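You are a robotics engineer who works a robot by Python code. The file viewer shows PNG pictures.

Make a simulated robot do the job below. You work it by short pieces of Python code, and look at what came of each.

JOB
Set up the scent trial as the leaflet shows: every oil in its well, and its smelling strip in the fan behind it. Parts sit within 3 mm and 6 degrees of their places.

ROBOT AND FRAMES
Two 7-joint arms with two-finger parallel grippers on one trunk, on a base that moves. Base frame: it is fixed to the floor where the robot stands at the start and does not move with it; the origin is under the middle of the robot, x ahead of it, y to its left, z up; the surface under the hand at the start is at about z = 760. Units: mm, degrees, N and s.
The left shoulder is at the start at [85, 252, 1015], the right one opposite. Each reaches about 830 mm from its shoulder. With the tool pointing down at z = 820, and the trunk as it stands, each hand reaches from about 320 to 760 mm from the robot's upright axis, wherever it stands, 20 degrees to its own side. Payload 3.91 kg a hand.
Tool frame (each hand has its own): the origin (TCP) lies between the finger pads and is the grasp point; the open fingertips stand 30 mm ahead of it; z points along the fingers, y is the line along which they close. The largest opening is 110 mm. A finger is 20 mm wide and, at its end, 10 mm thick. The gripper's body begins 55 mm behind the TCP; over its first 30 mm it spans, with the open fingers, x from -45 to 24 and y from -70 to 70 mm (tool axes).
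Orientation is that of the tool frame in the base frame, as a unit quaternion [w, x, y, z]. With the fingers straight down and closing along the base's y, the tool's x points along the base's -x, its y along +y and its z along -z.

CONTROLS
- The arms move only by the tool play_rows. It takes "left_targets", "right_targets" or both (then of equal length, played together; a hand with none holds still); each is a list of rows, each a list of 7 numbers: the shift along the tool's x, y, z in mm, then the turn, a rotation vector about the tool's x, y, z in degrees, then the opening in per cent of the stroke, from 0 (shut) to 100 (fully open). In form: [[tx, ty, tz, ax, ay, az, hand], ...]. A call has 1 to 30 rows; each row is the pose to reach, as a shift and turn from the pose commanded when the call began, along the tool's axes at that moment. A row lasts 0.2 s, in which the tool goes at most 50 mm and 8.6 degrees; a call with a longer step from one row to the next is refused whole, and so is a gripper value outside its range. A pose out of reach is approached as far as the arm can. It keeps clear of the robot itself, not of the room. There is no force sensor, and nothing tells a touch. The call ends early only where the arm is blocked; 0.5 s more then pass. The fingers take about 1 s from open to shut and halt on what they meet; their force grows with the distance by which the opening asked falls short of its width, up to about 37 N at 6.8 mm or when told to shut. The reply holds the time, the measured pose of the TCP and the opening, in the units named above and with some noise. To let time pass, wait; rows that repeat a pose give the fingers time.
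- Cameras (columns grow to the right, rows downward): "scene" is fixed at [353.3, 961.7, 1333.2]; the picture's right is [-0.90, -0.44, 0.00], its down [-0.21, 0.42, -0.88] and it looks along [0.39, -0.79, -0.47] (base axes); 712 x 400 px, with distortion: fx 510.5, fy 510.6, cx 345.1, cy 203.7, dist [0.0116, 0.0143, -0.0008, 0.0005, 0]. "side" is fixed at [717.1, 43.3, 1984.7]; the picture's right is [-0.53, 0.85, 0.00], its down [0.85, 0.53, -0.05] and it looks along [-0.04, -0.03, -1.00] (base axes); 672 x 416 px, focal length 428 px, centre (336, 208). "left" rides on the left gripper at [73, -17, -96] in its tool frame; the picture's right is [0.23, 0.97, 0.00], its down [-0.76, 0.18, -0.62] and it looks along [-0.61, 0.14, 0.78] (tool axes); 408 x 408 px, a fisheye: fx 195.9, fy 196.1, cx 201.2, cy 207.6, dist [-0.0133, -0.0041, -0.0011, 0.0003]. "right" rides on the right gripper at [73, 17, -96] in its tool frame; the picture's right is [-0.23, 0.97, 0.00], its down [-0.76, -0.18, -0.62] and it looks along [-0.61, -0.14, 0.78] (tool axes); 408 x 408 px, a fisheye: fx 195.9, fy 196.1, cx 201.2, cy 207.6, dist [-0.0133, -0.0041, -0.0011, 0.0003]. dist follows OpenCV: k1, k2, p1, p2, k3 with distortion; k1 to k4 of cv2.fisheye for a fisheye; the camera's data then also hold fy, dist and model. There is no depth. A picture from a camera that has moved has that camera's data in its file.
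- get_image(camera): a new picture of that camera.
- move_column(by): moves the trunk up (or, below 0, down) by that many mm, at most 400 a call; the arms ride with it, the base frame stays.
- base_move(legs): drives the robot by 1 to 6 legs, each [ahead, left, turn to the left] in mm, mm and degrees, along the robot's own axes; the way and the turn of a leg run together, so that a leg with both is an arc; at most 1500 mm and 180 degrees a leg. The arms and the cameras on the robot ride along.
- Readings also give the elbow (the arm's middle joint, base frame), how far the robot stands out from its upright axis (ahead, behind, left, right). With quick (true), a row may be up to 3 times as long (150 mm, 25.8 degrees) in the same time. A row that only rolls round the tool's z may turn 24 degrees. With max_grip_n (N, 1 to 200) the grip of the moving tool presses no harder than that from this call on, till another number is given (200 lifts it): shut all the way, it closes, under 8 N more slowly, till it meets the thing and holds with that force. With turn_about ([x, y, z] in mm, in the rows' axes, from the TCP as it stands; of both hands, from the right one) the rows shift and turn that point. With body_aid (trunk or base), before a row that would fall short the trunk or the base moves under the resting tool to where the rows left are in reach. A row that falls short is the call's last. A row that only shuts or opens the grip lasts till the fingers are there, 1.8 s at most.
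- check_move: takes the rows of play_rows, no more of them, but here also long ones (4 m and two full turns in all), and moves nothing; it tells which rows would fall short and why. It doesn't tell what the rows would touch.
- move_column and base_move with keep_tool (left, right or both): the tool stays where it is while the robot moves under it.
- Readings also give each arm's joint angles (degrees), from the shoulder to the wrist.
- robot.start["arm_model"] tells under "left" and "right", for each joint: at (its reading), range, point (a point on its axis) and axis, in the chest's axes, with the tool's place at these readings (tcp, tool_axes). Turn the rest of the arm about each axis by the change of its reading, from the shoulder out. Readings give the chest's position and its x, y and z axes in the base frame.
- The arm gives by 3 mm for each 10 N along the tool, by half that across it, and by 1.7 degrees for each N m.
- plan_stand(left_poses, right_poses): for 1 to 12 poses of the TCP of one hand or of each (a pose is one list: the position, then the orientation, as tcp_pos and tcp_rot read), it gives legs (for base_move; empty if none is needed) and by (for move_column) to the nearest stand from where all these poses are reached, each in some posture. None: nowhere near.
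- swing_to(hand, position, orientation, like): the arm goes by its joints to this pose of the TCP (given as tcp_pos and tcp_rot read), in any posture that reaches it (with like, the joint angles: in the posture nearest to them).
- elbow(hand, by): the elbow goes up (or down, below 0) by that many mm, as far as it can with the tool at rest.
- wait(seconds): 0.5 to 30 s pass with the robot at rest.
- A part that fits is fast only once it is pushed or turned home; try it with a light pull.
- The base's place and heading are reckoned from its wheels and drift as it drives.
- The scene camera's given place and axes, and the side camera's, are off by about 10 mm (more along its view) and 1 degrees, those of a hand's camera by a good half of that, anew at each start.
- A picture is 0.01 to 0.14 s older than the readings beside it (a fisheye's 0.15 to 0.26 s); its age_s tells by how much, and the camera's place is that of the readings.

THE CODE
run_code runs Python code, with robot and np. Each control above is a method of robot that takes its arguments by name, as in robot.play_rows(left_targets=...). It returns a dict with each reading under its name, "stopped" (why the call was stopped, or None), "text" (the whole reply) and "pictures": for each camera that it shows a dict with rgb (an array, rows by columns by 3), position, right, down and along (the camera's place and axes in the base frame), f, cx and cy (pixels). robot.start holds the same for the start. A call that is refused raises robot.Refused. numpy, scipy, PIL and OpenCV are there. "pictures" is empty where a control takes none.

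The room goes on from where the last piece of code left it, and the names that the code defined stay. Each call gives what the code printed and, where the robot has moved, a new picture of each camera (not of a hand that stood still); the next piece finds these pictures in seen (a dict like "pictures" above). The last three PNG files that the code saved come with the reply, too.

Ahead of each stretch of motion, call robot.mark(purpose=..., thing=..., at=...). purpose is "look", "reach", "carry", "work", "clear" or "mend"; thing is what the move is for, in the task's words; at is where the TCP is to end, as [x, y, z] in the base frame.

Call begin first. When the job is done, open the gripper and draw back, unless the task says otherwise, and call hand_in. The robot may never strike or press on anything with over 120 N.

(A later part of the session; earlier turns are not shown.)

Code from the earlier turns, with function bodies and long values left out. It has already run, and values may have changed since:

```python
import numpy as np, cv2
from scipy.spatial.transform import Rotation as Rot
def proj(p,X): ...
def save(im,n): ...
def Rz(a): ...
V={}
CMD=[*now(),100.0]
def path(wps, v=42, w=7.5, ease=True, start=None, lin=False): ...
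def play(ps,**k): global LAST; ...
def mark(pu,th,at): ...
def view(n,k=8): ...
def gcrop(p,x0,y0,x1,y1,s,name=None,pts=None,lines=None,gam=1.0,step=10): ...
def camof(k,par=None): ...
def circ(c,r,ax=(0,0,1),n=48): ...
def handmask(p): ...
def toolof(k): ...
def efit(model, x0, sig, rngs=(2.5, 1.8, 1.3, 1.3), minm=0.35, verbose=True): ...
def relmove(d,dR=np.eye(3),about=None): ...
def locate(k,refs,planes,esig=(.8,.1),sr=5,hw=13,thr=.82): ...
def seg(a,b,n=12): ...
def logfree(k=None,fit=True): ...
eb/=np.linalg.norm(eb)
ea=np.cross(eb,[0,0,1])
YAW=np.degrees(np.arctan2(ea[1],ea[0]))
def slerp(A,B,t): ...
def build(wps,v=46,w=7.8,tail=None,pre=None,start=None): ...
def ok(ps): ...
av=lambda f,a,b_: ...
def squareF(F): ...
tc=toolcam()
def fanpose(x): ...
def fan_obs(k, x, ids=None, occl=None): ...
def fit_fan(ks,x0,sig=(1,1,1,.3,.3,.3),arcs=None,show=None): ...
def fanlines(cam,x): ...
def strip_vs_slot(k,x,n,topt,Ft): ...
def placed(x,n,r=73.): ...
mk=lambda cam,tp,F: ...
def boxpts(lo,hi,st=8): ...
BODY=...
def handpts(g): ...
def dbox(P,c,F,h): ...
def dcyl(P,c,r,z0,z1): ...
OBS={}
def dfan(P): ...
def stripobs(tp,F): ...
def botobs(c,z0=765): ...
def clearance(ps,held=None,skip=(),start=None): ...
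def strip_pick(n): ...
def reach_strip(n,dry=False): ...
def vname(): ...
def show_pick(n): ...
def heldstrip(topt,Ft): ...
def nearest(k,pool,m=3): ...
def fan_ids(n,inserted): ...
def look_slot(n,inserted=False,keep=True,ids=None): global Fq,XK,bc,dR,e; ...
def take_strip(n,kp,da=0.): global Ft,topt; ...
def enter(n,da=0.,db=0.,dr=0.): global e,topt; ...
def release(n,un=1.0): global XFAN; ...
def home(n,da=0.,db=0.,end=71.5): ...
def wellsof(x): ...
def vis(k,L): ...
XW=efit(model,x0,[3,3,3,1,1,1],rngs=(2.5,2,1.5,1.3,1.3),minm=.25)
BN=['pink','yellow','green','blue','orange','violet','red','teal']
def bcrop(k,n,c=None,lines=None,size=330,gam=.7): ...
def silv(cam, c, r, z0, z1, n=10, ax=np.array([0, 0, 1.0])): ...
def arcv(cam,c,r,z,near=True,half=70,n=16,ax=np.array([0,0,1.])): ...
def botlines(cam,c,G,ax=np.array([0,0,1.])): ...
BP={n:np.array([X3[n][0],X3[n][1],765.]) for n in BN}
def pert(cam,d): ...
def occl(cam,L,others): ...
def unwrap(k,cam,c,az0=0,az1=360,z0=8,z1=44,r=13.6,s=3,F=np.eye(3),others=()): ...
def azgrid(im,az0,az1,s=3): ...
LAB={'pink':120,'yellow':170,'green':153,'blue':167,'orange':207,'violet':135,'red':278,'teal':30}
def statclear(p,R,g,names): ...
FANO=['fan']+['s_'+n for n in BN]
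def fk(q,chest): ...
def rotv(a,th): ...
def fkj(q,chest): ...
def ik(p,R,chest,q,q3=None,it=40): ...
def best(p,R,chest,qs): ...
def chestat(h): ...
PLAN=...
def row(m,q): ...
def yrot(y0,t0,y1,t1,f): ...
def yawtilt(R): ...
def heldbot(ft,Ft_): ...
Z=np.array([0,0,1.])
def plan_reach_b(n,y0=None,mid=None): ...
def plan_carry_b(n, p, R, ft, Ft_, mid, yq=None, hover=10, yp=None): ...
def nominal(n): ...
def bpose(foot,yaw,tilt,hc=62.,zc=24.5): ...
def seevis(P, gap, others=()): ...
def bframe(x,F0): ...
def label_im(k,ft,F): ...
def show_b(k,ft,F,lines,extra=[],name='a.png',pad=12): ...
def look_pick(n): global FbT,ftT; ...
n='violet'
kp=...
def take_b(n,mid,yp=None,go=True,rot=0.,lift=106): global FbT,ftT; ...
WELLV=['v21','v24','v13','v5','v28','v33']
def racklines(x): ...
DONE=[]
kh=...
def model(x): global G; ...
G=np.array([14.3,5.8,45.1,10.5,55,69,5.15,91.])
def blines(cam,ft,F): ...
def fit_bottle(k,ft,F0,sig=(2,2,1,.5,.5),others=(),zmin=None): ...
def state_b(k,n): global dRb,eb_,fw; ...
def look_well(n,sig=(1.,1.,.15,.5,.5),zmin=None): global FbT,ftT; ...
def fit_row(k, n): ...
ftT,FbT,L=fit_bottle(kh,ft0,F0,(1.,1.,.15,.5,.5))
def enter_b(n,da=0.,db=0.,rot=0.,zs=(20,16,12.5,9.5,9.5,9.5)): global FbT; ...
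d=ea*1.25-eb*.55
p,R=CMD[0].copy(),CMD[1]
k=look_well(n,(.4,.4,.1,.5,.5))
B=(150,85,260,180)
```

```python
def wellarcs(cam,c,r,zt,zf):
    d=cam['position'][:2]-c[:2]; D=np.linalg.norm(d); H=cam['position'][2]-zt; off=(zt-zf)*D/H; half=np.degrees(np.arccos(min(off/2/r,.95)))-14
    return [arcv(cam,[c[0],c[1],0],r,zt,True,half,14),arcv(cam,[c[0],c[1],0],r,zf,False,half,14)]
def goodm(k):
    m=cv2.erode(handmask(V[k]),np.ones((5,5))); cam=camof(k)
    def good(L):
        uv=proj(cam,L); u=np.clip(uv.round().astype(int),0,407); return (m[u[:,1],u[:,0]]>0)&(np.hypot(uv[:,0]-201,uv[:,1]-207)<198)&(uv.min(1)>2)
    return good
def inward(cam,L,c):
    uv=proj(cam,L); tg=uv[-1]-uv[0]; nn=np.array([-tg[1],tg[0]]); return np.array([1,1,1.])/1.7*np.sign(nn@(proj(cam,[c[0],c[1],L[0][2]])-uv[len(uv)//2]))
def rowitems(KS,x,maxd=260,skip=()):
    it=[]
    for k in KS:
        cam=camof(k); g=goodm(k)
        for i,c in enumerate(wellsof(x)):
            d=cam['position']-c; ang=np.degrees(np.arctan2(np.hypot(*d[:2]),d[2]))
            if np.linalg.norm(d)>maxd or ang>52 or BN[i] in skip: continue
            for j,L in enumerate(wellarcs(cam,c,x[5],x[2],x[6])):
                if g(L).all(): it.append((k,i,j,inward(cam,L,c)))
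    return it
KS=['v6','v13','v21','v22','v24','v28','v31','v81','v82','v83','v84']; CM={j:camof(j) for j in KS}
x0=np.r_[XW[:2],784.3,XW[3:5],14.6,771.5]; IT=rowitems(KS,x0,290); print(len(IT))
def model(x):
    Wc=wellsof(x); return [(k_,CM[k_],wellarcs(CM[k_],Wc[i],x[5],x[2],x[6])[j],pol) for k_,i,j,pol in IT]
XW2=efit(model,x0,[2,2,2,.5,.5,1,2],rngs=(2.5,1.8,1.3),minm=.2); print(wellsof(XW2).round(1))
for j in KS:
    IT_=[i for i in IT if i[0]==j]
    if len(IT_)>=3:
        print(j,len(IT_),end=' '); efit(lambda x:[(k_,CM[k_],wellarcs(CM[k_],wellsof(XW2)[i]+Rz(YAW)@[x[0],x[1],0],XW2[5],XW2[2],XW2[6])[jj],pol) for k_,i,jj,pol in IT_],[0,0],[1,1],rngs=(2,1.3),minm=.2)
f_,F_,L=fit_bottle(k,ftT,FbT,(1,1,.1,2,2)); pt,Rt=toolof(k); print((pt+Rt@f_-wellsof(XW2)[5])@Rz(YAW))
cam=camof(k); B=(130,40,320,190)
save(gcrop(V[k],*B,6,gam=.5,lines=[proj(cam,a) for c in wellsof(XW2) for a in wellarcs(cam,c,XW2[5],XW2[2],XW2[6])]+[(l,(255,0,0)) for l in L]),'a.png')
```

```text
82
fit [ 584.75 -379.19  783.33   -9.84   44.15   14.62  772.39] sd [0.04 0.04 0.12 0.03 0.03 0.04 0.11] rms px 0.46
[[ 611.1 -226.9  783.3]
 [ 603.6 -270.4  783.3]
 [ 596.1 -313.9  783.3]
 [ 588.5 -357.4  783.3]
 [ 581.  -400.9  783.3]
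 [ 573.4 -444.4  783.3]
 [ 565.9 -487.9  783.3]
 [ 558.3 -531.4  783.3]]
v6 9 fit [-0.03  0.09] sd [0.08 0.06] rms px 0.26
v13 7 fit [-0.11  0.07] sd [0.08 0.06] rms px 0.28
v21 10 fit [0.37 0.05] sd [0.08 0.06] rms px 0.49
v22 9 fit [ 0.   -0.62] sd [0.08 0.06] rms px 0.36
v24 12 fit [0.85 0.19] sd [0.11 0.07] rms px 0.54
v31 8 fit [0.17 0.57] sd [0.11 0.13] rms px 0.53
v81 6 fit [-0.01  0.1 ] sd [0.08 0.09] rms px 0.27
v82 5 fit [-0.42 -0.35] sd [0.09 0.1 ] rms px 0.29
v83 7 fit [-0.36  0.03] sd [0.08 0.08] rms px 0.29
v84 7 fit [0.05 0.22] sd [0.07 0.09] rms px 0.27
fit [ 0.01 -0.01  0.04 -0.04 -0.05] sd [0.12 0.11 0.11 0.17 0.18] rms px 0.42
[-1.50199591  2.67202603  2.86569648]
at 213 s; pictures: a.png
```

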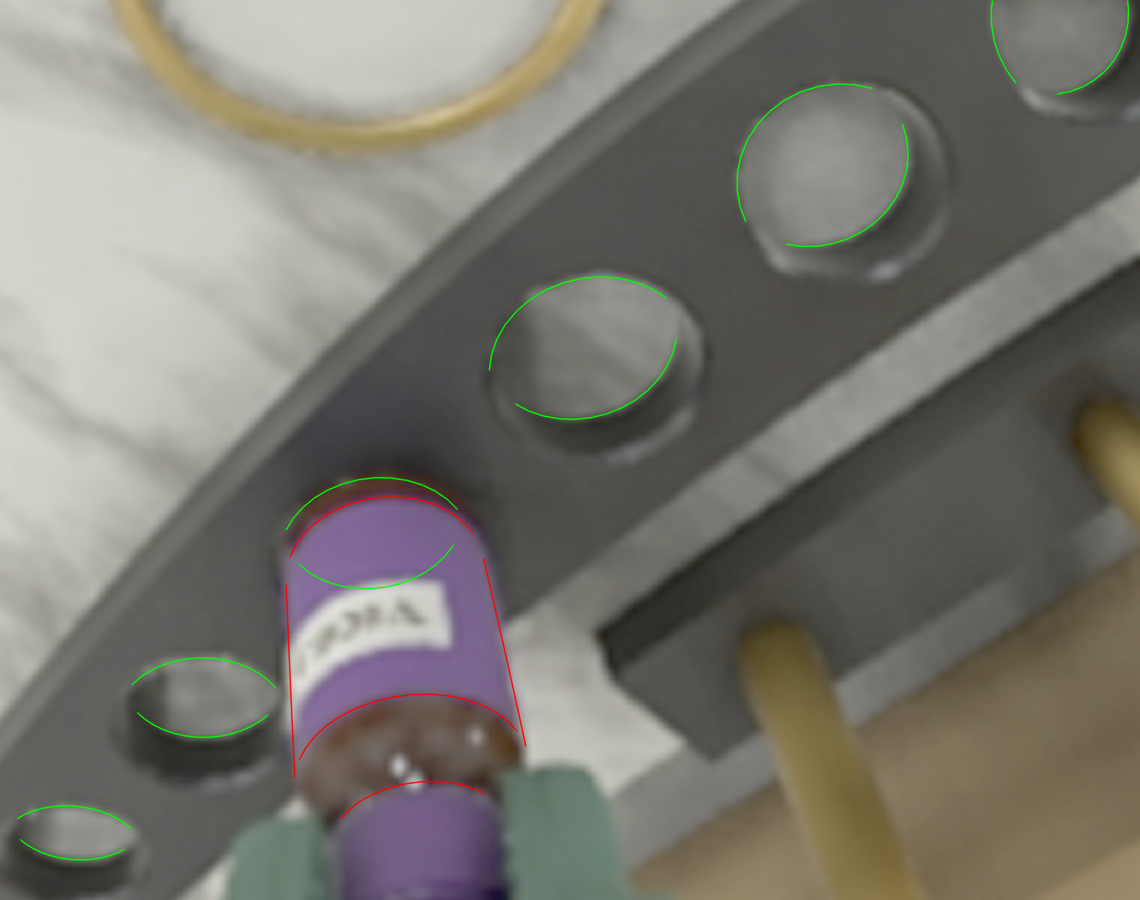

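```python
XW=XW2.copy(); WELL={n_:np.array([*wellsof(XW)[i][:2],772.]) for i,n_ in enumerate(BN)}
OBS['rack']=lambda P:dbox(P,np.r_[XW[:2],778],Rz(XW[3]),[23,182,6.8])
def fit_row(k,n):
    global WOFF
    cam=camof(k); Wc=wellsof(XW); IT_=[i for i in rowitems([k],XW,270,DONE)]; WOFF=np.zeros(2)
    if len(IT_)<2: print('few rims'); return
    print('rims',len(IT_),end=' '); WOFF=efit(lambda x:[(k,cam,wellarcs(cam,Wc[i]+Rz(YAW)@[x[0],x[1],0],XW[5],XW[2],XW[6])[j],pol) for _,i,j,pol in IT_],[0,0],[1,1],rngs=(2,1.5,1.3),minm=.2)
def look_well(n,sig=(1.,1.,.15,.7,.7),zmin=None):
    global ftT,FbT
    k=vname(); view(k); m=handmask(V[k])
    ftT,FbT,L=fit_bottle(k,ftT,FbT,sig,zmin=zmin)
    cv2.fillConvexPoly(m,cv2.convexHull(proj(tc,ftT+np.vstack([circ([0,0,0],15),circ([0,0,90],14)])@FbT.T).astype(np.int32)),0)
    cam=camof(k)
    for o in DONE:
        cv2.fillConvexPoly(m,cv2.convexHull(proj(cam,WELL[o]+np.vstack([circ([0,0,12],16),circ([0,0,55],15),circ([0,0,92],7)])).astype(np.int32)),0)
    locate(k,nearest(k,WELLV,4),['slab','tabR','tabM']); cam=camof(k); state_b(k,n); fit_row(k,n)
    show_b(k,ftT,FbT,L,[proj(cam,a) for c in wellsof(XW) for a in wellarcs(cam,c,XW[5],XW[2],XW[6])],pad=26); return k
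def enter_b(n,da=0.,db=0.,rot=0.,zs=(17,13.5,10.5,7.5,7.5,7.5),purpose='carry'):
    global FbT
    FbT=FbT@Rz(rot); dR=Rz(-rot)@dRb
    p,R=relmove(-ea*(eb_[0]-WOFF[0]*.7+da)-eb*(eb_[1]-WOFF[1]*.7+db),dR,about=CMD[0]+CMD[1]@ftT); z0=eb_[2]
    mark(purpose,n+' oil bottle',p-Z*z0); play([(p-Z*(z0-z),R,0) for z in (min(z0,max(z0-1.2,15)),)+tuple(zs)])
    return look_well(n,(.4,.4,.1,.6,.6),zmin=787)
ftT,FbT=f_,F_; state_b(k,n); fit_row(k,n); WELLV.append(k)
k=enter_b(n,zs=(13.8,11,8,8,8),purpose='mend')
```

```text
v84 foot vs well (a,b,z) [-1.5   2.67 14.19] turn needed [-1.15 -1.19 -0.29] collar [-0.5 -0.3 24.7]
rims 7 fit [0.04 0.22] sd [0.07 0.09] rms px 0.27
t 214.7 tcp [ 567.1 -436.7  868.1] err [ 1.4  -0.23  2.41] rot [-0.14 -0.18 -0.12] gap 19.6 q [103.6, 133.4, -112.7, 104.6, -109.5, 43.2, -131.4] chest [233.3, 221.8, 1183.5]
fit [-0.01 -0.01  0.04 -0.07  0.05] sd [0.11 0.1  0.11 0.16 0.16] rms px 0.42
slab {'v84': 29, 'v13': 6, 'v21': 7, 'v24': 11} tabR {'v84': 16, 'v13': 5, 'v21': 4, 'v24': 7} tabM 0 
v85 [-0.51 -0.66 -0.95 -0.05  0.09  0.04]
v85 foot vs well (a,b,z) [ 0.29  0.22 10.48] turn needed [0.06 0.17 0.22] collar [-0.6 -0.3 24.7]
rims 5 fit [0.11 0.33] sd [0.07 0.09] rms px 0.24
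at 215 s; pictures: scene, right, side, a.png
```

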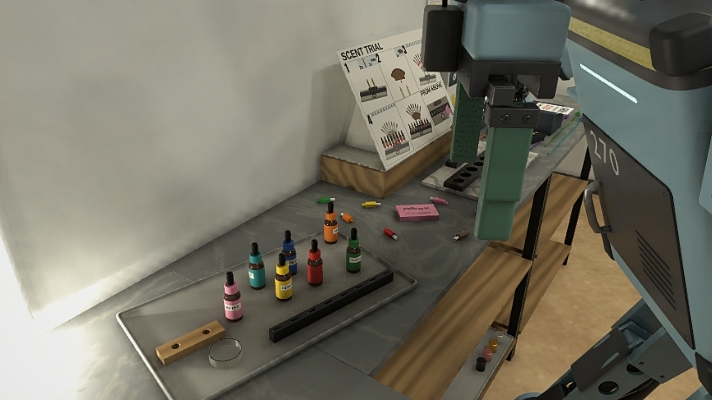

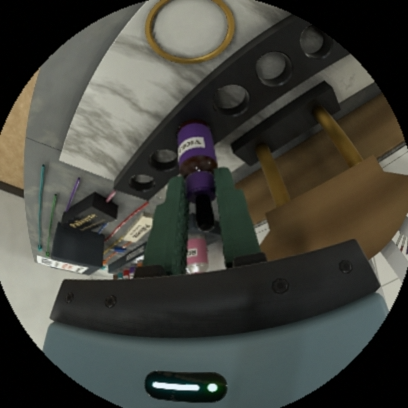

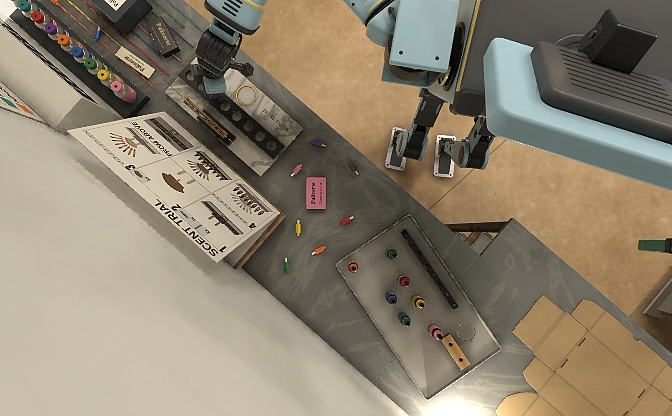

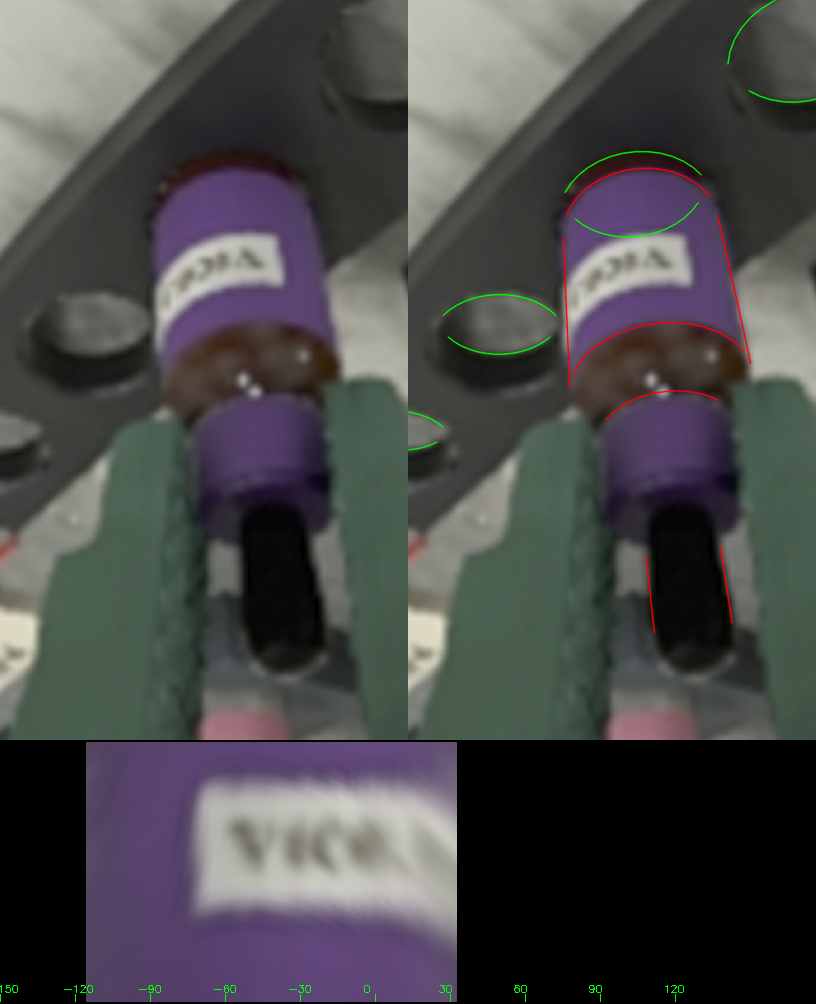

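```python
p,R=CMD[0].copy(),CMD[1]
mark('carry',n+' oil bottle',p-Z*8.5)
play([(p-Z*2,R,0),(p-Z*3.5,R,0),(p-Z*3.5,R,0)])
k=look_well(n,(.4,.4,.1,.6,.6),zmin=787)
```

```text
t 215.4 tcp [ 567.1 -436.3  862.1] err [ 1.44  0.24 -0.1 ] rot [-0.28  0.02 -0.28] gap 19.6 q [103.8, 133.0, -113.5, 104.4, -110.2, 42.8, -130.6] chest [234.0, 221.0, 1184.0]
fit [-0.    0.01  0.03 -0.44 -0.45] sd [0.11 0.1  0.1  0.41 0.47] rms px 0.45
slab {'v84': 26, 'v13': 7, 'v21': 8, 'v24': 13} tabR {'v84': 12, 'v13': 5, 'v21': 1, 'v24': 3} tabM 0 
v86 [-0.58 -0.94  1.12 -0.05  0.05  0.12]
v86 foot vs well (a,b,z) [-0.35  0.72  6.58] turn needed [-0.31 -0.37  0.31] collar [-0.6 -0.3 24.7]
rims 5 fit [0.15 0.5 ] sd [0.07 0.09] rms px 0.3
at 215 s; pictures: scene, right, side, a.png
```

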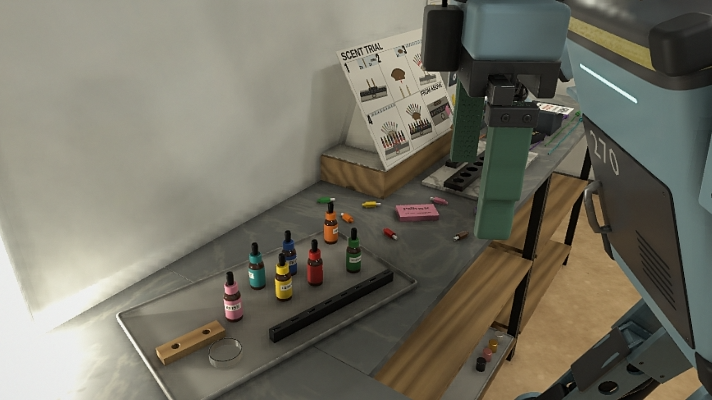

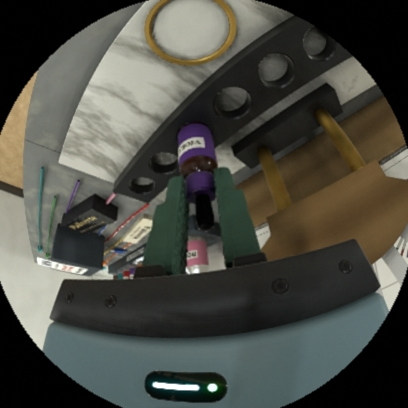

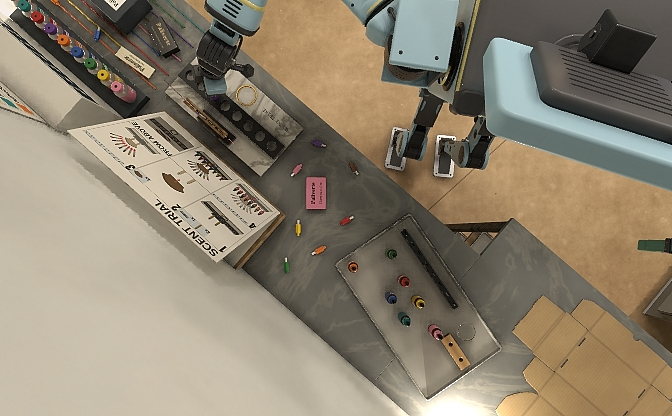

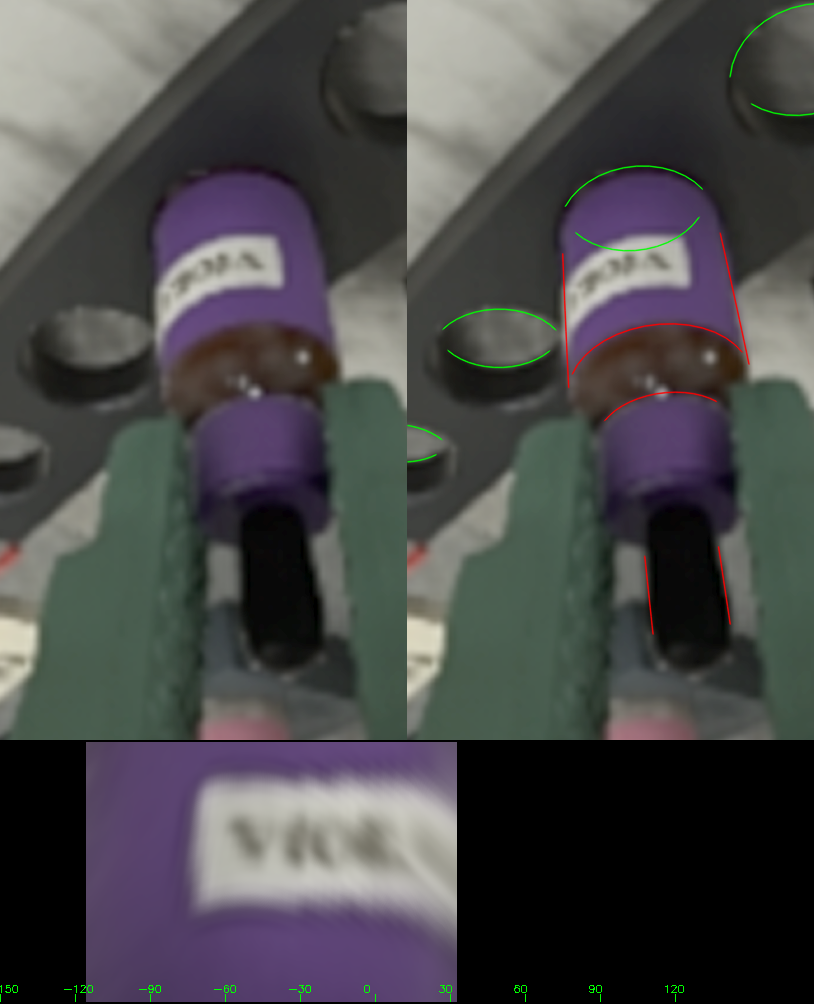

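```python
def seat_b(n,check=True):
    p,R=CMD[0].copy(),CMD[1]; z0=eb_[2]
    mark('carry',n+' oil bottle',p-Z*z0); play([(p-Z*(z0-z),R,0) for z in [z for z in(3.2,) if z<z0-1.5]+[.3,-1.6,-1.6]])
    return look_well(n,(.4,.4,.1,.6,.6),zmin=787)
def release_b(n):
    R=CMD[1]; p=CMD[0]+Z*.8; t=p+Z*46+R[:,0]*[1,1,0]*4
    mark('clear',n+' oil bottle',t)
    play([(p,R,25/1.1),(p+Z*2,R,29/1.1)]+path([(t,R,30)],v=24,start=[p+Z*2,R,29/1.1]))
    DONE.append(n); OBS['b_'+n]=botobs(WELL[n],772)
    k=vname(); view(k); m=handmask(V[k]); cam=camof(k)
    for o in DONE: cv2.fillConvexPoly(m,cv2.convexHull(proj(cam,WELL[o]+np.vstack([circ([0,0,12],16),circ([0,0,55],15),circ([0,0,92],7)])).astype(np.int32)),0)
    locate(k,nearest(k,WELLV,4),['slab','tabR','tabM']); WELLV.append(k); pt,Rt=toolof(k)
    f,F,L=fit_bottle(k,Rt.T@(WELL[n]-pt),Rt.T@Rz(170),(.3,.3,3,1,1),zmin=787); print(k,'seated foot',((pt+Rt@f-WELL[n])@Rz(YAW)).round(2),'lean',np.degrees((Rt@F)[:2,2]).round(2))
    show_b(k,f,F,L,name='b.png',pad=26); return k
k=seat_b(n)
if eb_[2]<2: k=release_b(n)
```

```text
t 216.5 tcp [ 567.  -435.8  855.5] err [1.29 0.66 1.5 ] rot [-0.29 -0.16 -0.24] gap 19.6 q [105.0, 132.9, -114.8, 104.1, -111.2, 42.4, -130.5] chest [234.3, 222.0, 1181.7]
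fit [ 0.01 -0.    0.02 -0.31 -0.47] sd [0.11 0.1  0.1  0.41 0.48] rms px 0.43
slab {'v84': 24, 'v13': 6, 'v21': 7, 'v24': 9} tabR {'v84': 10, 'v13': 4, 'v21': 1, 'v24': 3} tabM 0 
v87 [-0.88 -1.32  0.15 -0.11  0.05  0.15]
v87 foot vs well (a,b,z) [-0.97  0.97 -0.82] turn needed [-0.63 -0.59  0.24] collar [-0.6 -0.3 24.7]
rims 5 fit [0.28 0.26] sd [0.07 0.09] rms px 0.3
t 218.4 tcp [ 562.8 -434.4  901.2] err [-0.27 -0.52  0.36] rot [-0.13  0.12 -0.11] gap 29.9 q [101.4, 136.5, -106.6, 107.7, -106.0, 47.3, -133.8] chest [234.8, 221.4, 1183.6]
slab {'v84': 34, 'v13': 7, 'v21': 9, 'v24': 11} tabR {'v84': 8, 'v13': 5, 'v21': 3, 'v24': 7} tabM 0 
v88 [-0.31 -0.29  0.09  0.05  0.04  0.13]
fit [ 0.12 -0.6  -0.74  0.01 -0.5 ] sd [0.28 0.25 0.5  0.53 0.61] rms px 0.45
v88 seated foot [-0.66  0.59 -0.73] lean [ 0.49 -0.08]
at 218 s; pictures: scene, right, side, a.png, b.png
```

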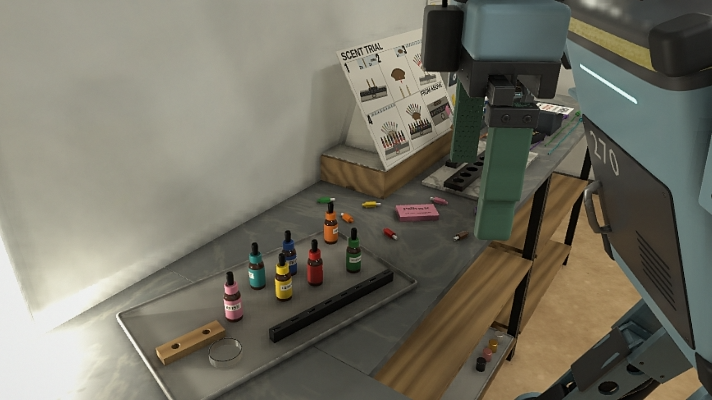

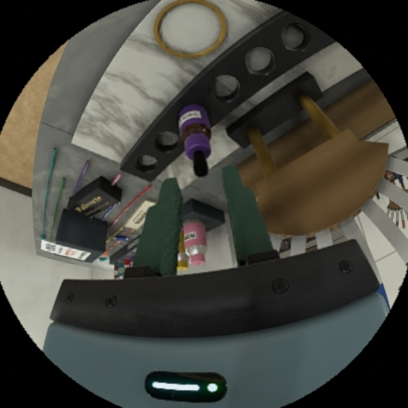

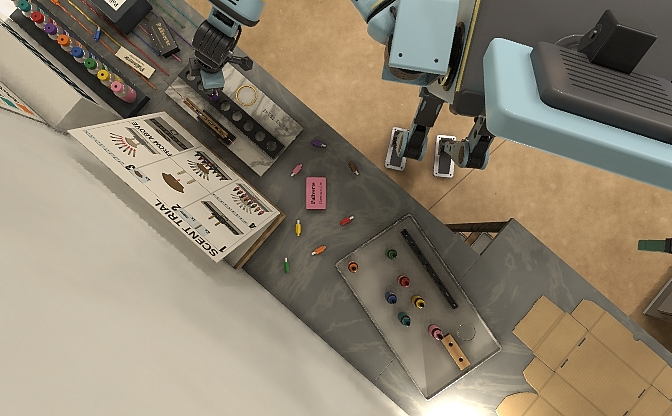

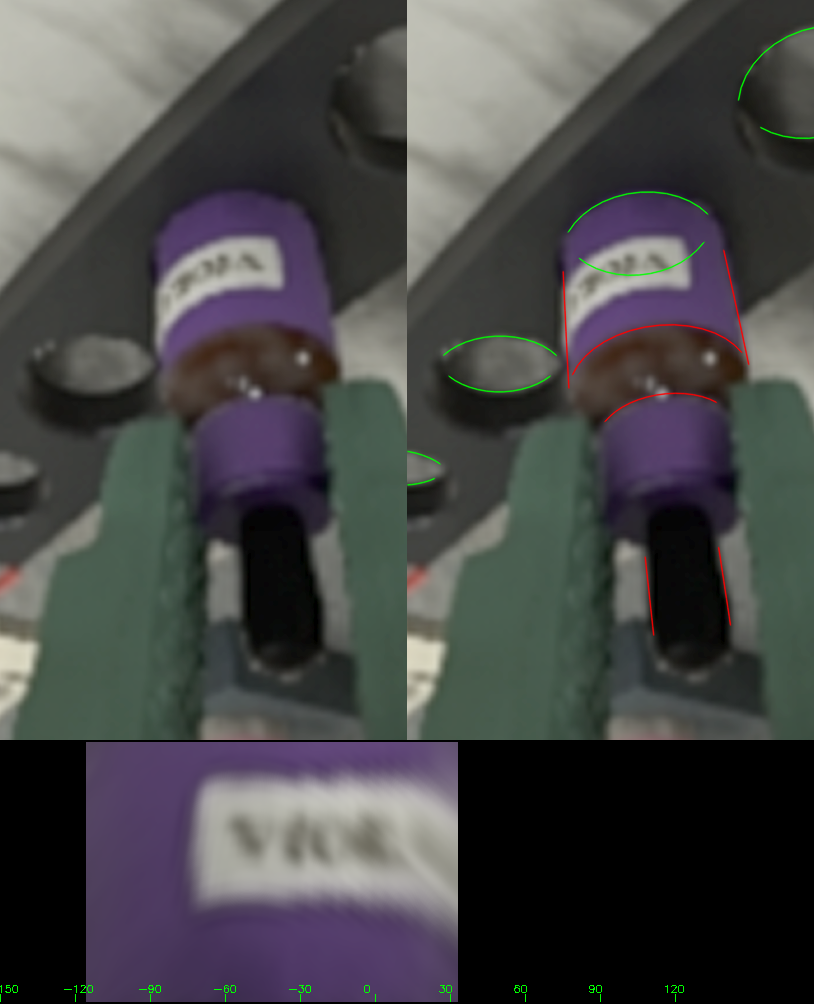

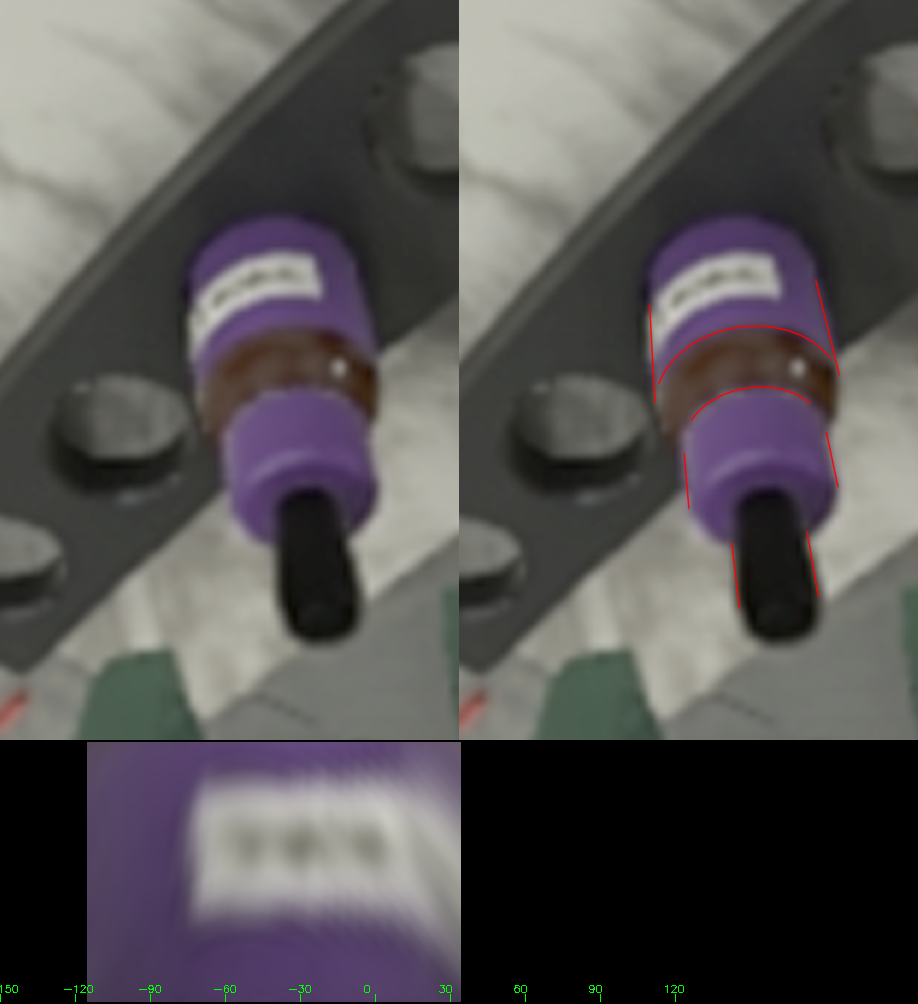

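```python
def look_pick(n):
    global ftT,FbT
    k=vname(); view(k); logfree(); pt,Rt=toolof(k); f0=Rt.T@(BP[n]-pt); F0=Rt.T@Rz(LAB[n])
    ftT,FbT,L=fit_bottle(k,f0,F0,(2.5,2.5,.6,.2,.2),others=[BP[o] for o in BN if o not in DONE and o!=n])
    c=ftT+FbT[:,2]*62; print(k,'collar centre in tool',c.round(2)); show_b(k,ftT,FbT,L); return k
def enter_b(n,da=0.,db=0.,rot=0.,zs=(17,13.5,10.5,8,6.5,6.5),purpose='carry'):
    global FbT
    FbT=FbT@Rz(rot); dR=Rz(-rot)@dRb; cdir=CMD[1]@tc['position']*[1,1,0]; cdir/=np.linalg.norm(cdir)
    p,R=relmove(-ea*(eb_[0]-WOFF[0]*.7+da)-eb*(eb_[1]-WOFF[1]*.7+db)+cdir*.45,dR,about=CMD[0]+CMD[1]@ftT); z0=eb_[2]
    mark(purpose,n+' oil bottle',p-Z*z0); play([(p-Z*(z0-z),R,0) for z in (min(z0,max(z0-1.2,15)),)+tuple(zs)])
    return look_well(n,(.4,.4,.1,.6,.6),zmin=787)
def dry(n,mid1,mid2,go=False,y0=None,yp=None):
    global kp
    ps,gp=plan_reach_b(n,y0=y0,mid=mid1); gp,Rp,ft,Fb=nominal(n)
    ps2,h,Rq=plan_carry_b(n,gp,Rp,ft,Fb,[(m[0],m[1] if i else gp+m[1]) for i,m in enumerate(mid2)],yp=yp)
    t1=ok(ps); c1=clearance(ps); t2=ok(ps[1::2]+[ps[-1]]+ps2[1::2]+[ps2[-1],(h-Z*25,Rq,0)]); c2=clearance(ps2+[(h-Z*25,Rq,0),(h-Z*25,Rq,30/1.1),(h+Z*20,Rq,30/1.1)],skip=('b_'+n,),start=[gp,Rp,0]); c3=clearance(ps2,heldbot(ft,Fb),skip=('b_'+n,),start=[gp,Rp,0])
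    print(len(ps),gp.round(),t1[:400],c1); print(len(ps2),h.round(),t2[:400],c2,c3)
    if go and 'every' in t1 and 'every' in t2 and min(v for k_,v in c1.items() if k_!='b_'+n)>8 and c1['b_'+n]>2.5:
        mark('reach',n+' oil bottle',gp); play(ps+[ps[-1]]); kp=look_pick(n); return True
n='red'
M2=[(0.05,[-4,-8,107]),(.35,[670,40,945]),(.7,[580,-200,915]),(.9,[528,-400,905]),(.98,[540,-465,905])]
dry(n,[(.12,[565,-330,920]),(.55,[630,-20,935]),(.9,[705,215,922])],M2)
```

```text
21 [737. 279. 850.] right hand would fall short: row 6, 7, 8, 9, 10, 11, 12, 13, 14, 15, 16, 17, 18, 19, 20 (row 6: joint 4 at its end (1 is at the shoulder); short by 9.0 mm and 1.0 degrees; another posture of the arm reaches the last pose; with body_aid the robot looks for a place from which the rows are in reach) {'b_red': 3.7, 'b_violet': 12.5, 'b_blue': 17.0, 'b_green': 32.9, 's_blue': 34.5}
26 [ 560. -482.  882.] right hand would fall short: row 3, 4, 5, 6, 7, 8, 9, 10, 11, 17, 18, 19, 20, 21 (row 3: joint 4 at its end (1 is at the shoulder); short by 6.0 mm and 1.0 degrees; another posture of the arm reaches the last pose; with body_aid the robot looks for a place from which the rows are in reach) {'b_violet': 1.9, 'fan': 19.6, 's_red': 21.4, 's_violet': 21.5, 's_teal': 24.8} {'held/b_violet': 4.1, 'b_violet': 10.4, 'held/rack': 11.7, 'held/b_green': 14.3, 's_violet': 21.5}
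at 218 s; pictures: scene, side
```

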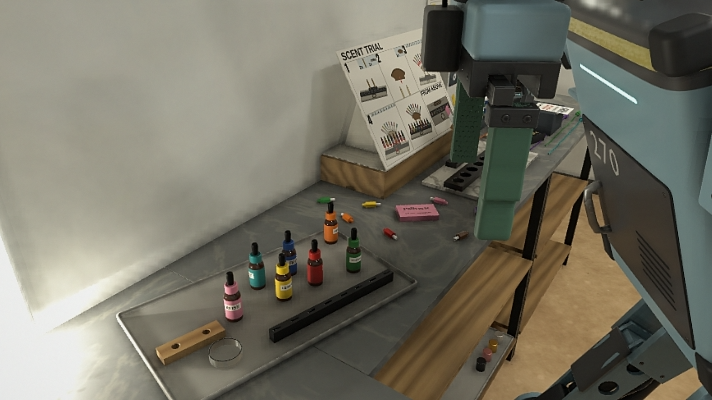

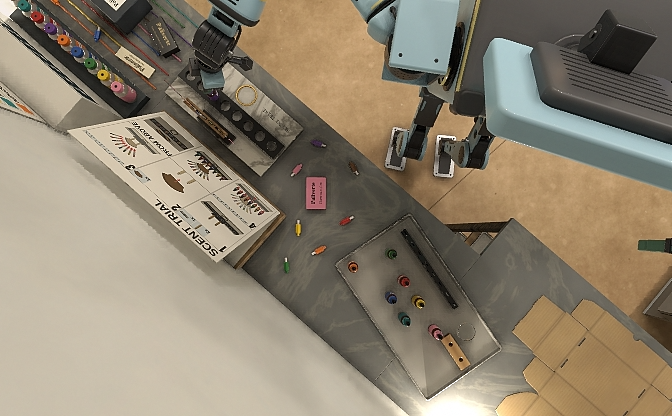

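```python
def boxl(lo,hi):
    c=np.array([[x,y,z] for x in(lo[0],hi[0]) for y in(lo[1],hi[1]) for z in(lo[2],hi[2])],float)
    return [seg(c[i],c[j]) for i in range(8) for j in range(i) if bin(i^j).count('1')==1]
g=29.9; L=[]
for s in(-1,1):
    for lo,hi in[([-10,g/2,10],[10,g/2+10,30]),([-10,g/2,-55],[10,g/2+17,10])]:
        L+=[proj(tc,l*[1,s,1]) for l in boxl(lo,hi)]
save(np.hstack([gcrop(V[k],125,155,285,290,4.5,gam=.55),gcrop(V[k],125,155,285,290,4.5,gam=.55,lines=L)]),'a.png')
def hp2(g):
    P=[]
    for s in(-1,1):
        for lo,hi in[([-10,g/2,10],[10,g/2+10,30]),([-10,g/2,-55],[10,g/2+17,10])]:
            q=boxpts(lo,hi,2); q[:,1]*=s; P.append(q)
    return np.vstack(P)
for tilt in(8,12,16,20):
    print(tilt,[(y,int(statclear(*bpose(WELL['red'],y,tilt),26,FANO)),round(float(OBS['b_violet'](hp2(26)@bpose(WELL['red'],y,tilt)[1].T+bpose(WELL['red'],y,tilt)[0]).min()),1)) for y in(-60,-54,-48,-42,-36)])
```

```text
8 [(-60, 0, 10.8), (-54, 2, 8.9), (-48, 8, 6.7), (-42, 13, 5.4), (-36, 17, 5.0)]
12 [(-60, 2, 10.4), (-54, 7, 7.7), (-48, 12, 5.5), (-42, 17, 4.4), (-36, 21, 4.1)]
16 [(-60, 6, 9.0), (-54, 11, 6.1), (-48, 16, 4.0), (-42, 20, 3.1), (-36, 25, 3.2)]
20 [(-60, 10, 6.4), (-54, 15, 3.7), (-48, 19, 1.8), (-42, 24, 2.2), (-36, 29, 2.2)]
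at 218 s; pictures: a.png
```

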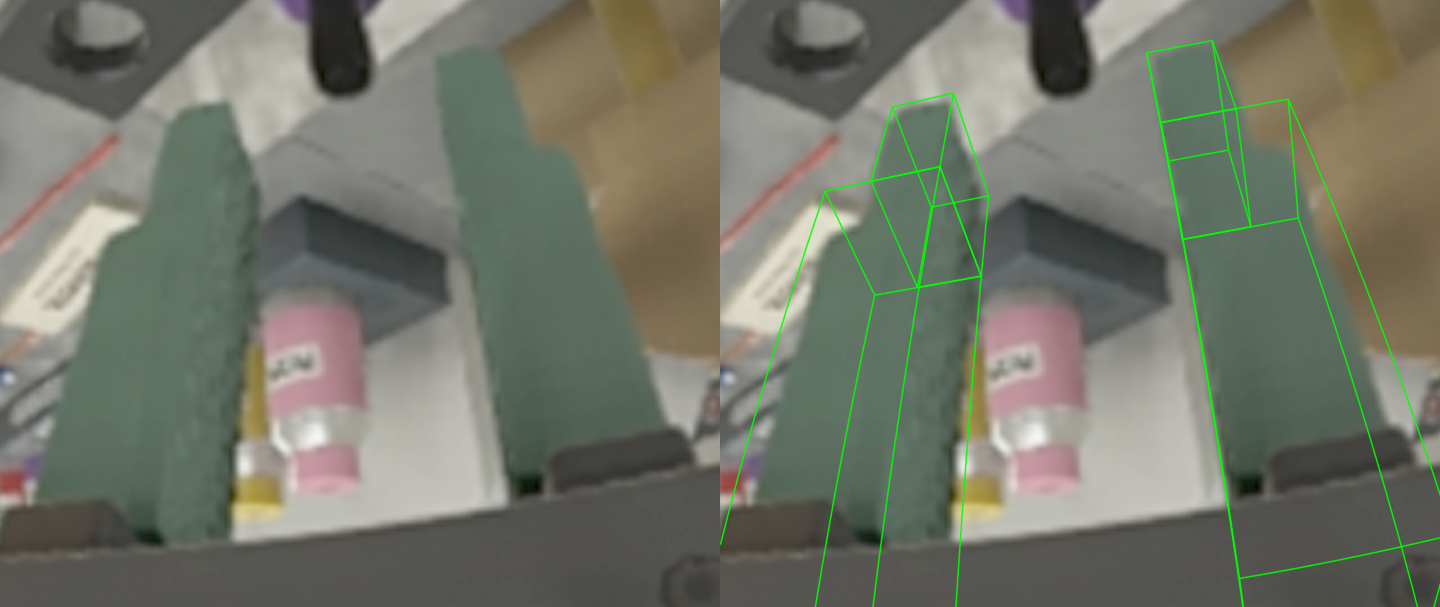

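```python
def handpts(g):
    P=[BODY]
    for s in(-1,1):
        for lo,hi in[([-10,g/2,-2],[10,g/2+11,30]),([-10,g/2,-55],[10,g/2+15.5,-2])]:
            q=boxpts(lo,hi,4); q[:,1]*=s; P.append(q)
    return np.vstack(P)
PLAN['red']=(-46,14)
M2=[(0.03,[2,-8,107]),(.25,[730,100,950]),(.55,[690,-110,925]),(.82,[575,-300,905]),(.94,[528,-420,903]),(1,[540,-472,903])]
r_=dry(n,[(.06,[580,-330,912]),(.3,[685,-140,915]),(.6,[735,40,925]),(.9,[735,215,918])],M2)
```

```text
21 [738. 281. 851.] every row is in reach {'b_red': 4.0, 'b_violet': 11.7, 'b_blue': 15.7, 'b_green': 32.3, 's_pink': 32.6}
26 [ 562. -484.  882.] every row is in reach {'b_violet': 4.1, 's_red': 16.4, 's_violet': 17.1, 'fan': 17.6, 's_teal': 19.1} {'held/b_violet': 7.7, 'held/rack': 11.7, 'b_violet': 14.2, 's_red': 16.4, 's_violet': 17.1}
at 218 s; pictures: scene, side
```

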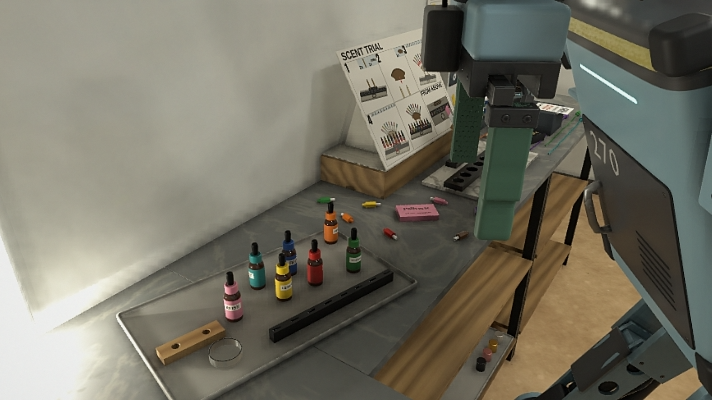

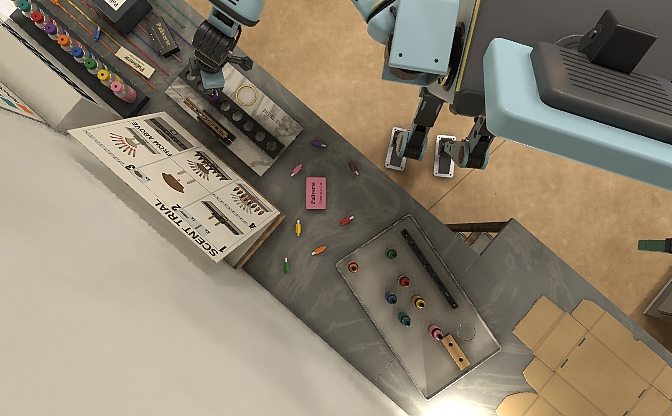

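```python
M2=[(0.03,[2,-8,107]),(.25,[730,100,950]),(.55,[690,-110,925]),(.82,[570,-300,905]),(.94,[518,-425,903]),(1,[533,-482,903])]
r_=dry(n,[(.06,[580,-330,912]),(.3,[685,-140,915]),(.6,[735,40,925]),(.9,[735,215,918])],M2,go=True)
```

```text
21 [738. 281. 851.] every row is in reach {'b_red': 4.0, 'b_violet': 11.7, 'b_blue': 15.7, 'b_green': 32.3, 's_pink': 32.6}
27 [ 562. -484.  882.] every row is in reach {'b_violet': 4.1, 's_red': 16.4, 's_violet': 17.1, 'fan': 17.6, 's_teal': 19.1} {'held/rack': 11.7, 'b_violet': 14.2, 'held/b_violet': 15.1, 's_red': 16.4, 's_violet': 17.1}
t 223.0 tcp [739.7 279.5 850.7] err [ 1.46 -1.13  0.13] rot [ 0.09 -0.24  0.28] gap 35.0 q [99.7, 36.0, -96.5, 98.1, -109.3, 64.9, -153.7] chest [235.0, 221.3, 1183.4]
chain fix [ 0.02 -0.01 -0.  ] [ 0.1 -0.   0.2] left [ 1.3 -1.1 -0.1]
fit [-2.28  3.76 -8.06 -2.13 -2.49] sd [0.4  0.4  0.7  0.32 0.31] rms px 0.91
v89 collar centre in tool [-2.14  0.16 33.51]
at 223 s; pictures: scene, right, side, a.png
```

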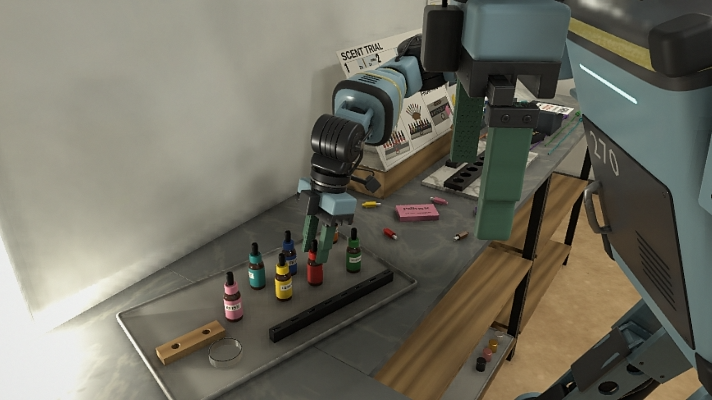

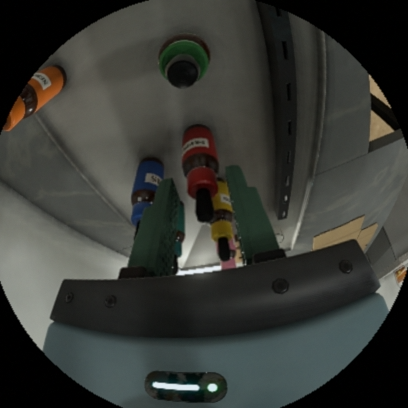

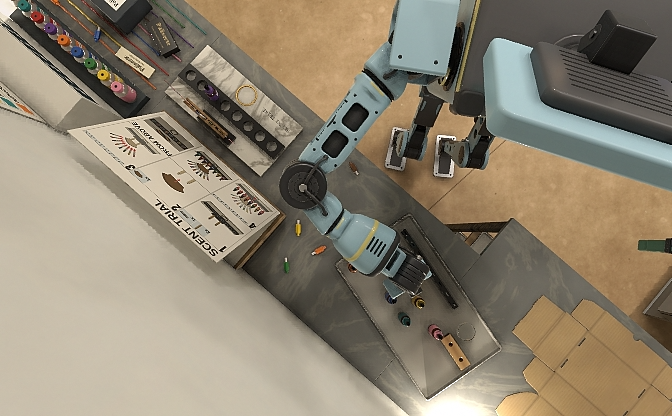

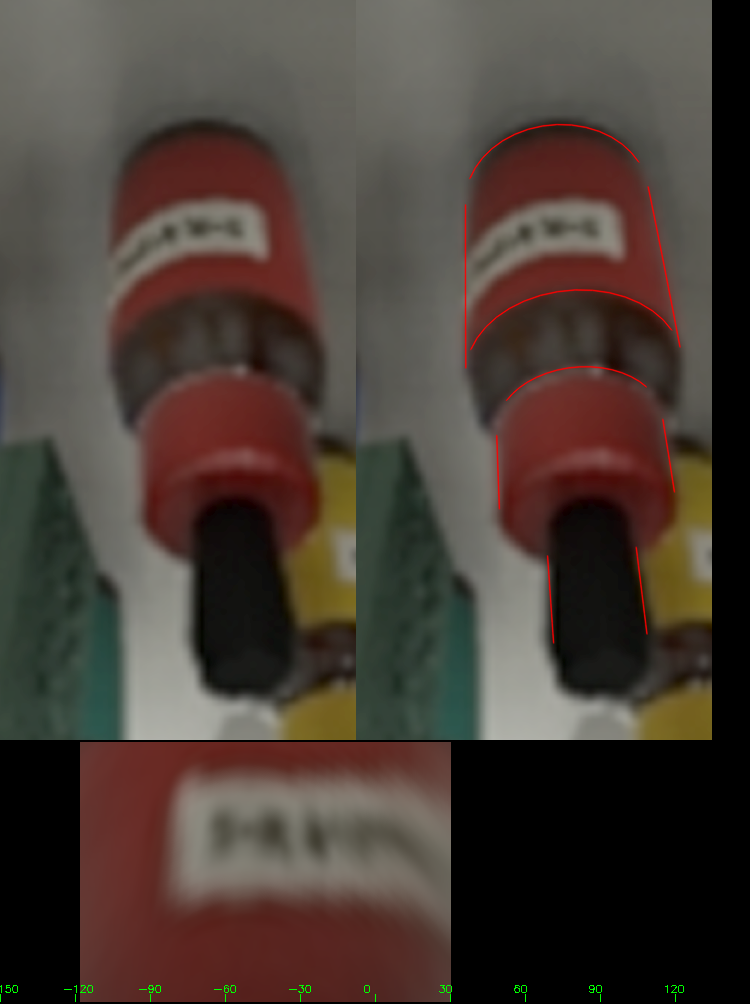

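```python
def fit_bottle(k,ft,F0,sig=(2,2,1,.5,.5),others=(),zmin=None):
    gap=V[k]['gap']; L0=blines(tc,ft,F0); M=[seevis(L,gap) for L in L0]
    if len(others) or zmin:
        pt,Rt=toolof(k); cam=camof(k)
        if len(others): M=[m&occl(cam,pt+L@Rt.T,others) for m,L in zip(M,L0)]
        if zmin: M=[m&((pt+L@Rt.T)[:,2]>zmin) for m,L in zip(M,L0)]
    sq=np.sqrt(V[k]['f32']+4); samp=lambda P:np.median([sq[int(round(v)),int(round(u))] for u,v in proj(tc,P)],0)
    col=samp(arcv(tc,ft,G[0],40,ax=F0[:,2],half=40))-samp(arcv(tc,ft,13,49,ax=F0[:,2],half=50)); col/=np.linalg.norm(col)
    def sgn(L):
        uv=proj(tc,L); tg=uv[-1]-uv[0]; return np.sign(np.array([-tg[1],tg[0]])@(proj(tc,L[8]+F0[:,2])-uv[8]))
    POL=[None]*6+[col*sgn(L0[6]),-col*sgn(L0[7]),col*sgn(L0[8])]
    sig=np.array(sig,float); w=np.where(sig<.35,sig*.15,sig)
    def pose(x):
        F=F0@Rot.from_rotvec(np.radians([x[3],x[4],0])).as_matrix(); return ft+F0@x[:3]+F0[:,2]*62-F[:,2]*62,F
    def model(x): return [(k,tc,L[m],p_) for L,m,p_ in zip(blines(tc,*pose(x)),M,POL) if m.sum()>=3]
    x=efit(model,np.zeros(5),w,rngs=(3,2.2,1.5,1.3)); f,F=pose(x); return f,F,[proj(tc,it[2]) for it in model(x)]
def look_pick(n,k=None):
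    global ftT,FbT
    if k is None: k=vname(); view(k); logfree()
    pt,Rt=toolof(k); pt[2]=(pt[2]+CMD[0][2])/2; f0=Rt.T@(BP[n]-pt); F0=Rt.T@Rz(LAB[n])
    ftT,FbT,L=fit_bottle(k,f0,F0,(2.5,2.5,.2,.3,.3),others=[BP[o] for o in BN if o not in DONE and o!=n])
    c=ftT+FbT[:,2]*62; print(k,'collar centre in tool',c.round(2)); show_b(k,ftT,FbT,L); return k
look_pick(n,kp)
```

```text
fit [ 1.85 -0.32 -0.03  0.09  0.03] sd [0.1  0.1  0.05 0.13 0.06] rms px 0.72
v89 collar centre in tool [ 1.45  1.04 24.35]
at 223 s; pictures: a.png
```

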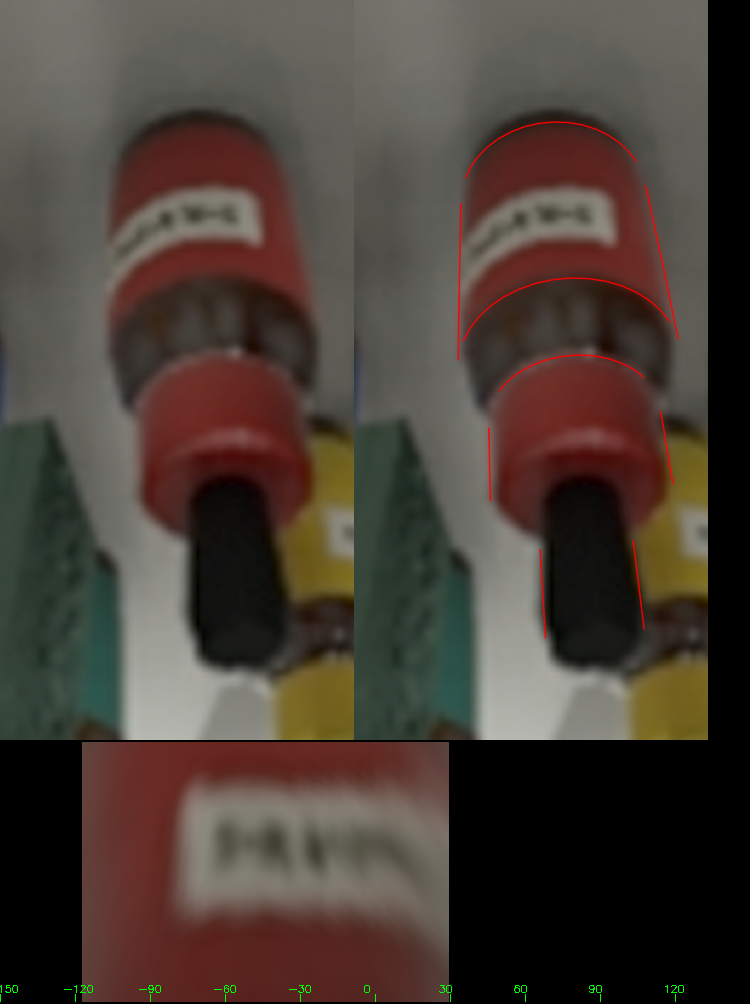

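```python
G=np.array([14.05,5.4,44.7,10.4,54.9,69,5.15,91.])
look_pick(n,kp)
if take_b(n,M2,rot=-7): logfree(); kh=look_well(n)
```

```text
fit [ 1.91 -0.35 -0.02  0.16  0.03] sd [0.1  0.09 0.04 0.17 0.05] rms px 0.64
v89 collar centre in tool [ 1.52  1.03 24.33]
27 every row is in reach {'held/rack': 11.7, 'b_violet': 13.5, 'held/b_violet': 15.1, 's_pink': 23.0, 's_violet': 23.4}
t 224.2 tcp [737.2 280.7 850.3] err [ 0.26  0.47 -0.32] rot [ 0.04 -0.38  0.27] gap 19.7 q [99.6, 36.2, -96.6, 98.8, -109.6, 64.9, -153.2] chest [234.9, 221.4, 1183.4]
t 230.1 tcp [ 564.  -484.8  882.9] err [ 2.42 -0.28  0.55] rot [ 0.13 -0.22 -0.13] gap 0.0 q [99.6, 128.8, -108.4, 89.2, -85.6, 48.2, -159.2] chest [234.9, 221.4, 1183.3]
chain fix [-0.01 -0.02 -0.  ] [ 0.1 -0.1  0.2] left [ 2.3 -0.1  0.3]
fit [-1.91  0.65  0.   -0.23 -1.25] sd [0.18 0.32 0.02 0.51 0.8 ] rms px 0.52
slab {'v84': 14, 'v88': 16, 'v13': 6, 'v21': 9} tabR {'v84': 5, 'v88': 7, 'v13': 6, 'v21': 5} tabM 0 
v90 [-0.21 -0.45  0.06 -0.06  0.03  0.15]
v90 foot vs well (a,b,z) [ 3.26 -0.47 25.19] turn needed [-0.5  -0.99 -0.03] collar [-1.5  0.4 24.9]
rims 6 fit [-0.22  0.59] sd [0.09 0.09] rms px 0.38
at 230 s; pictures: scene, right, side, a.png
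```

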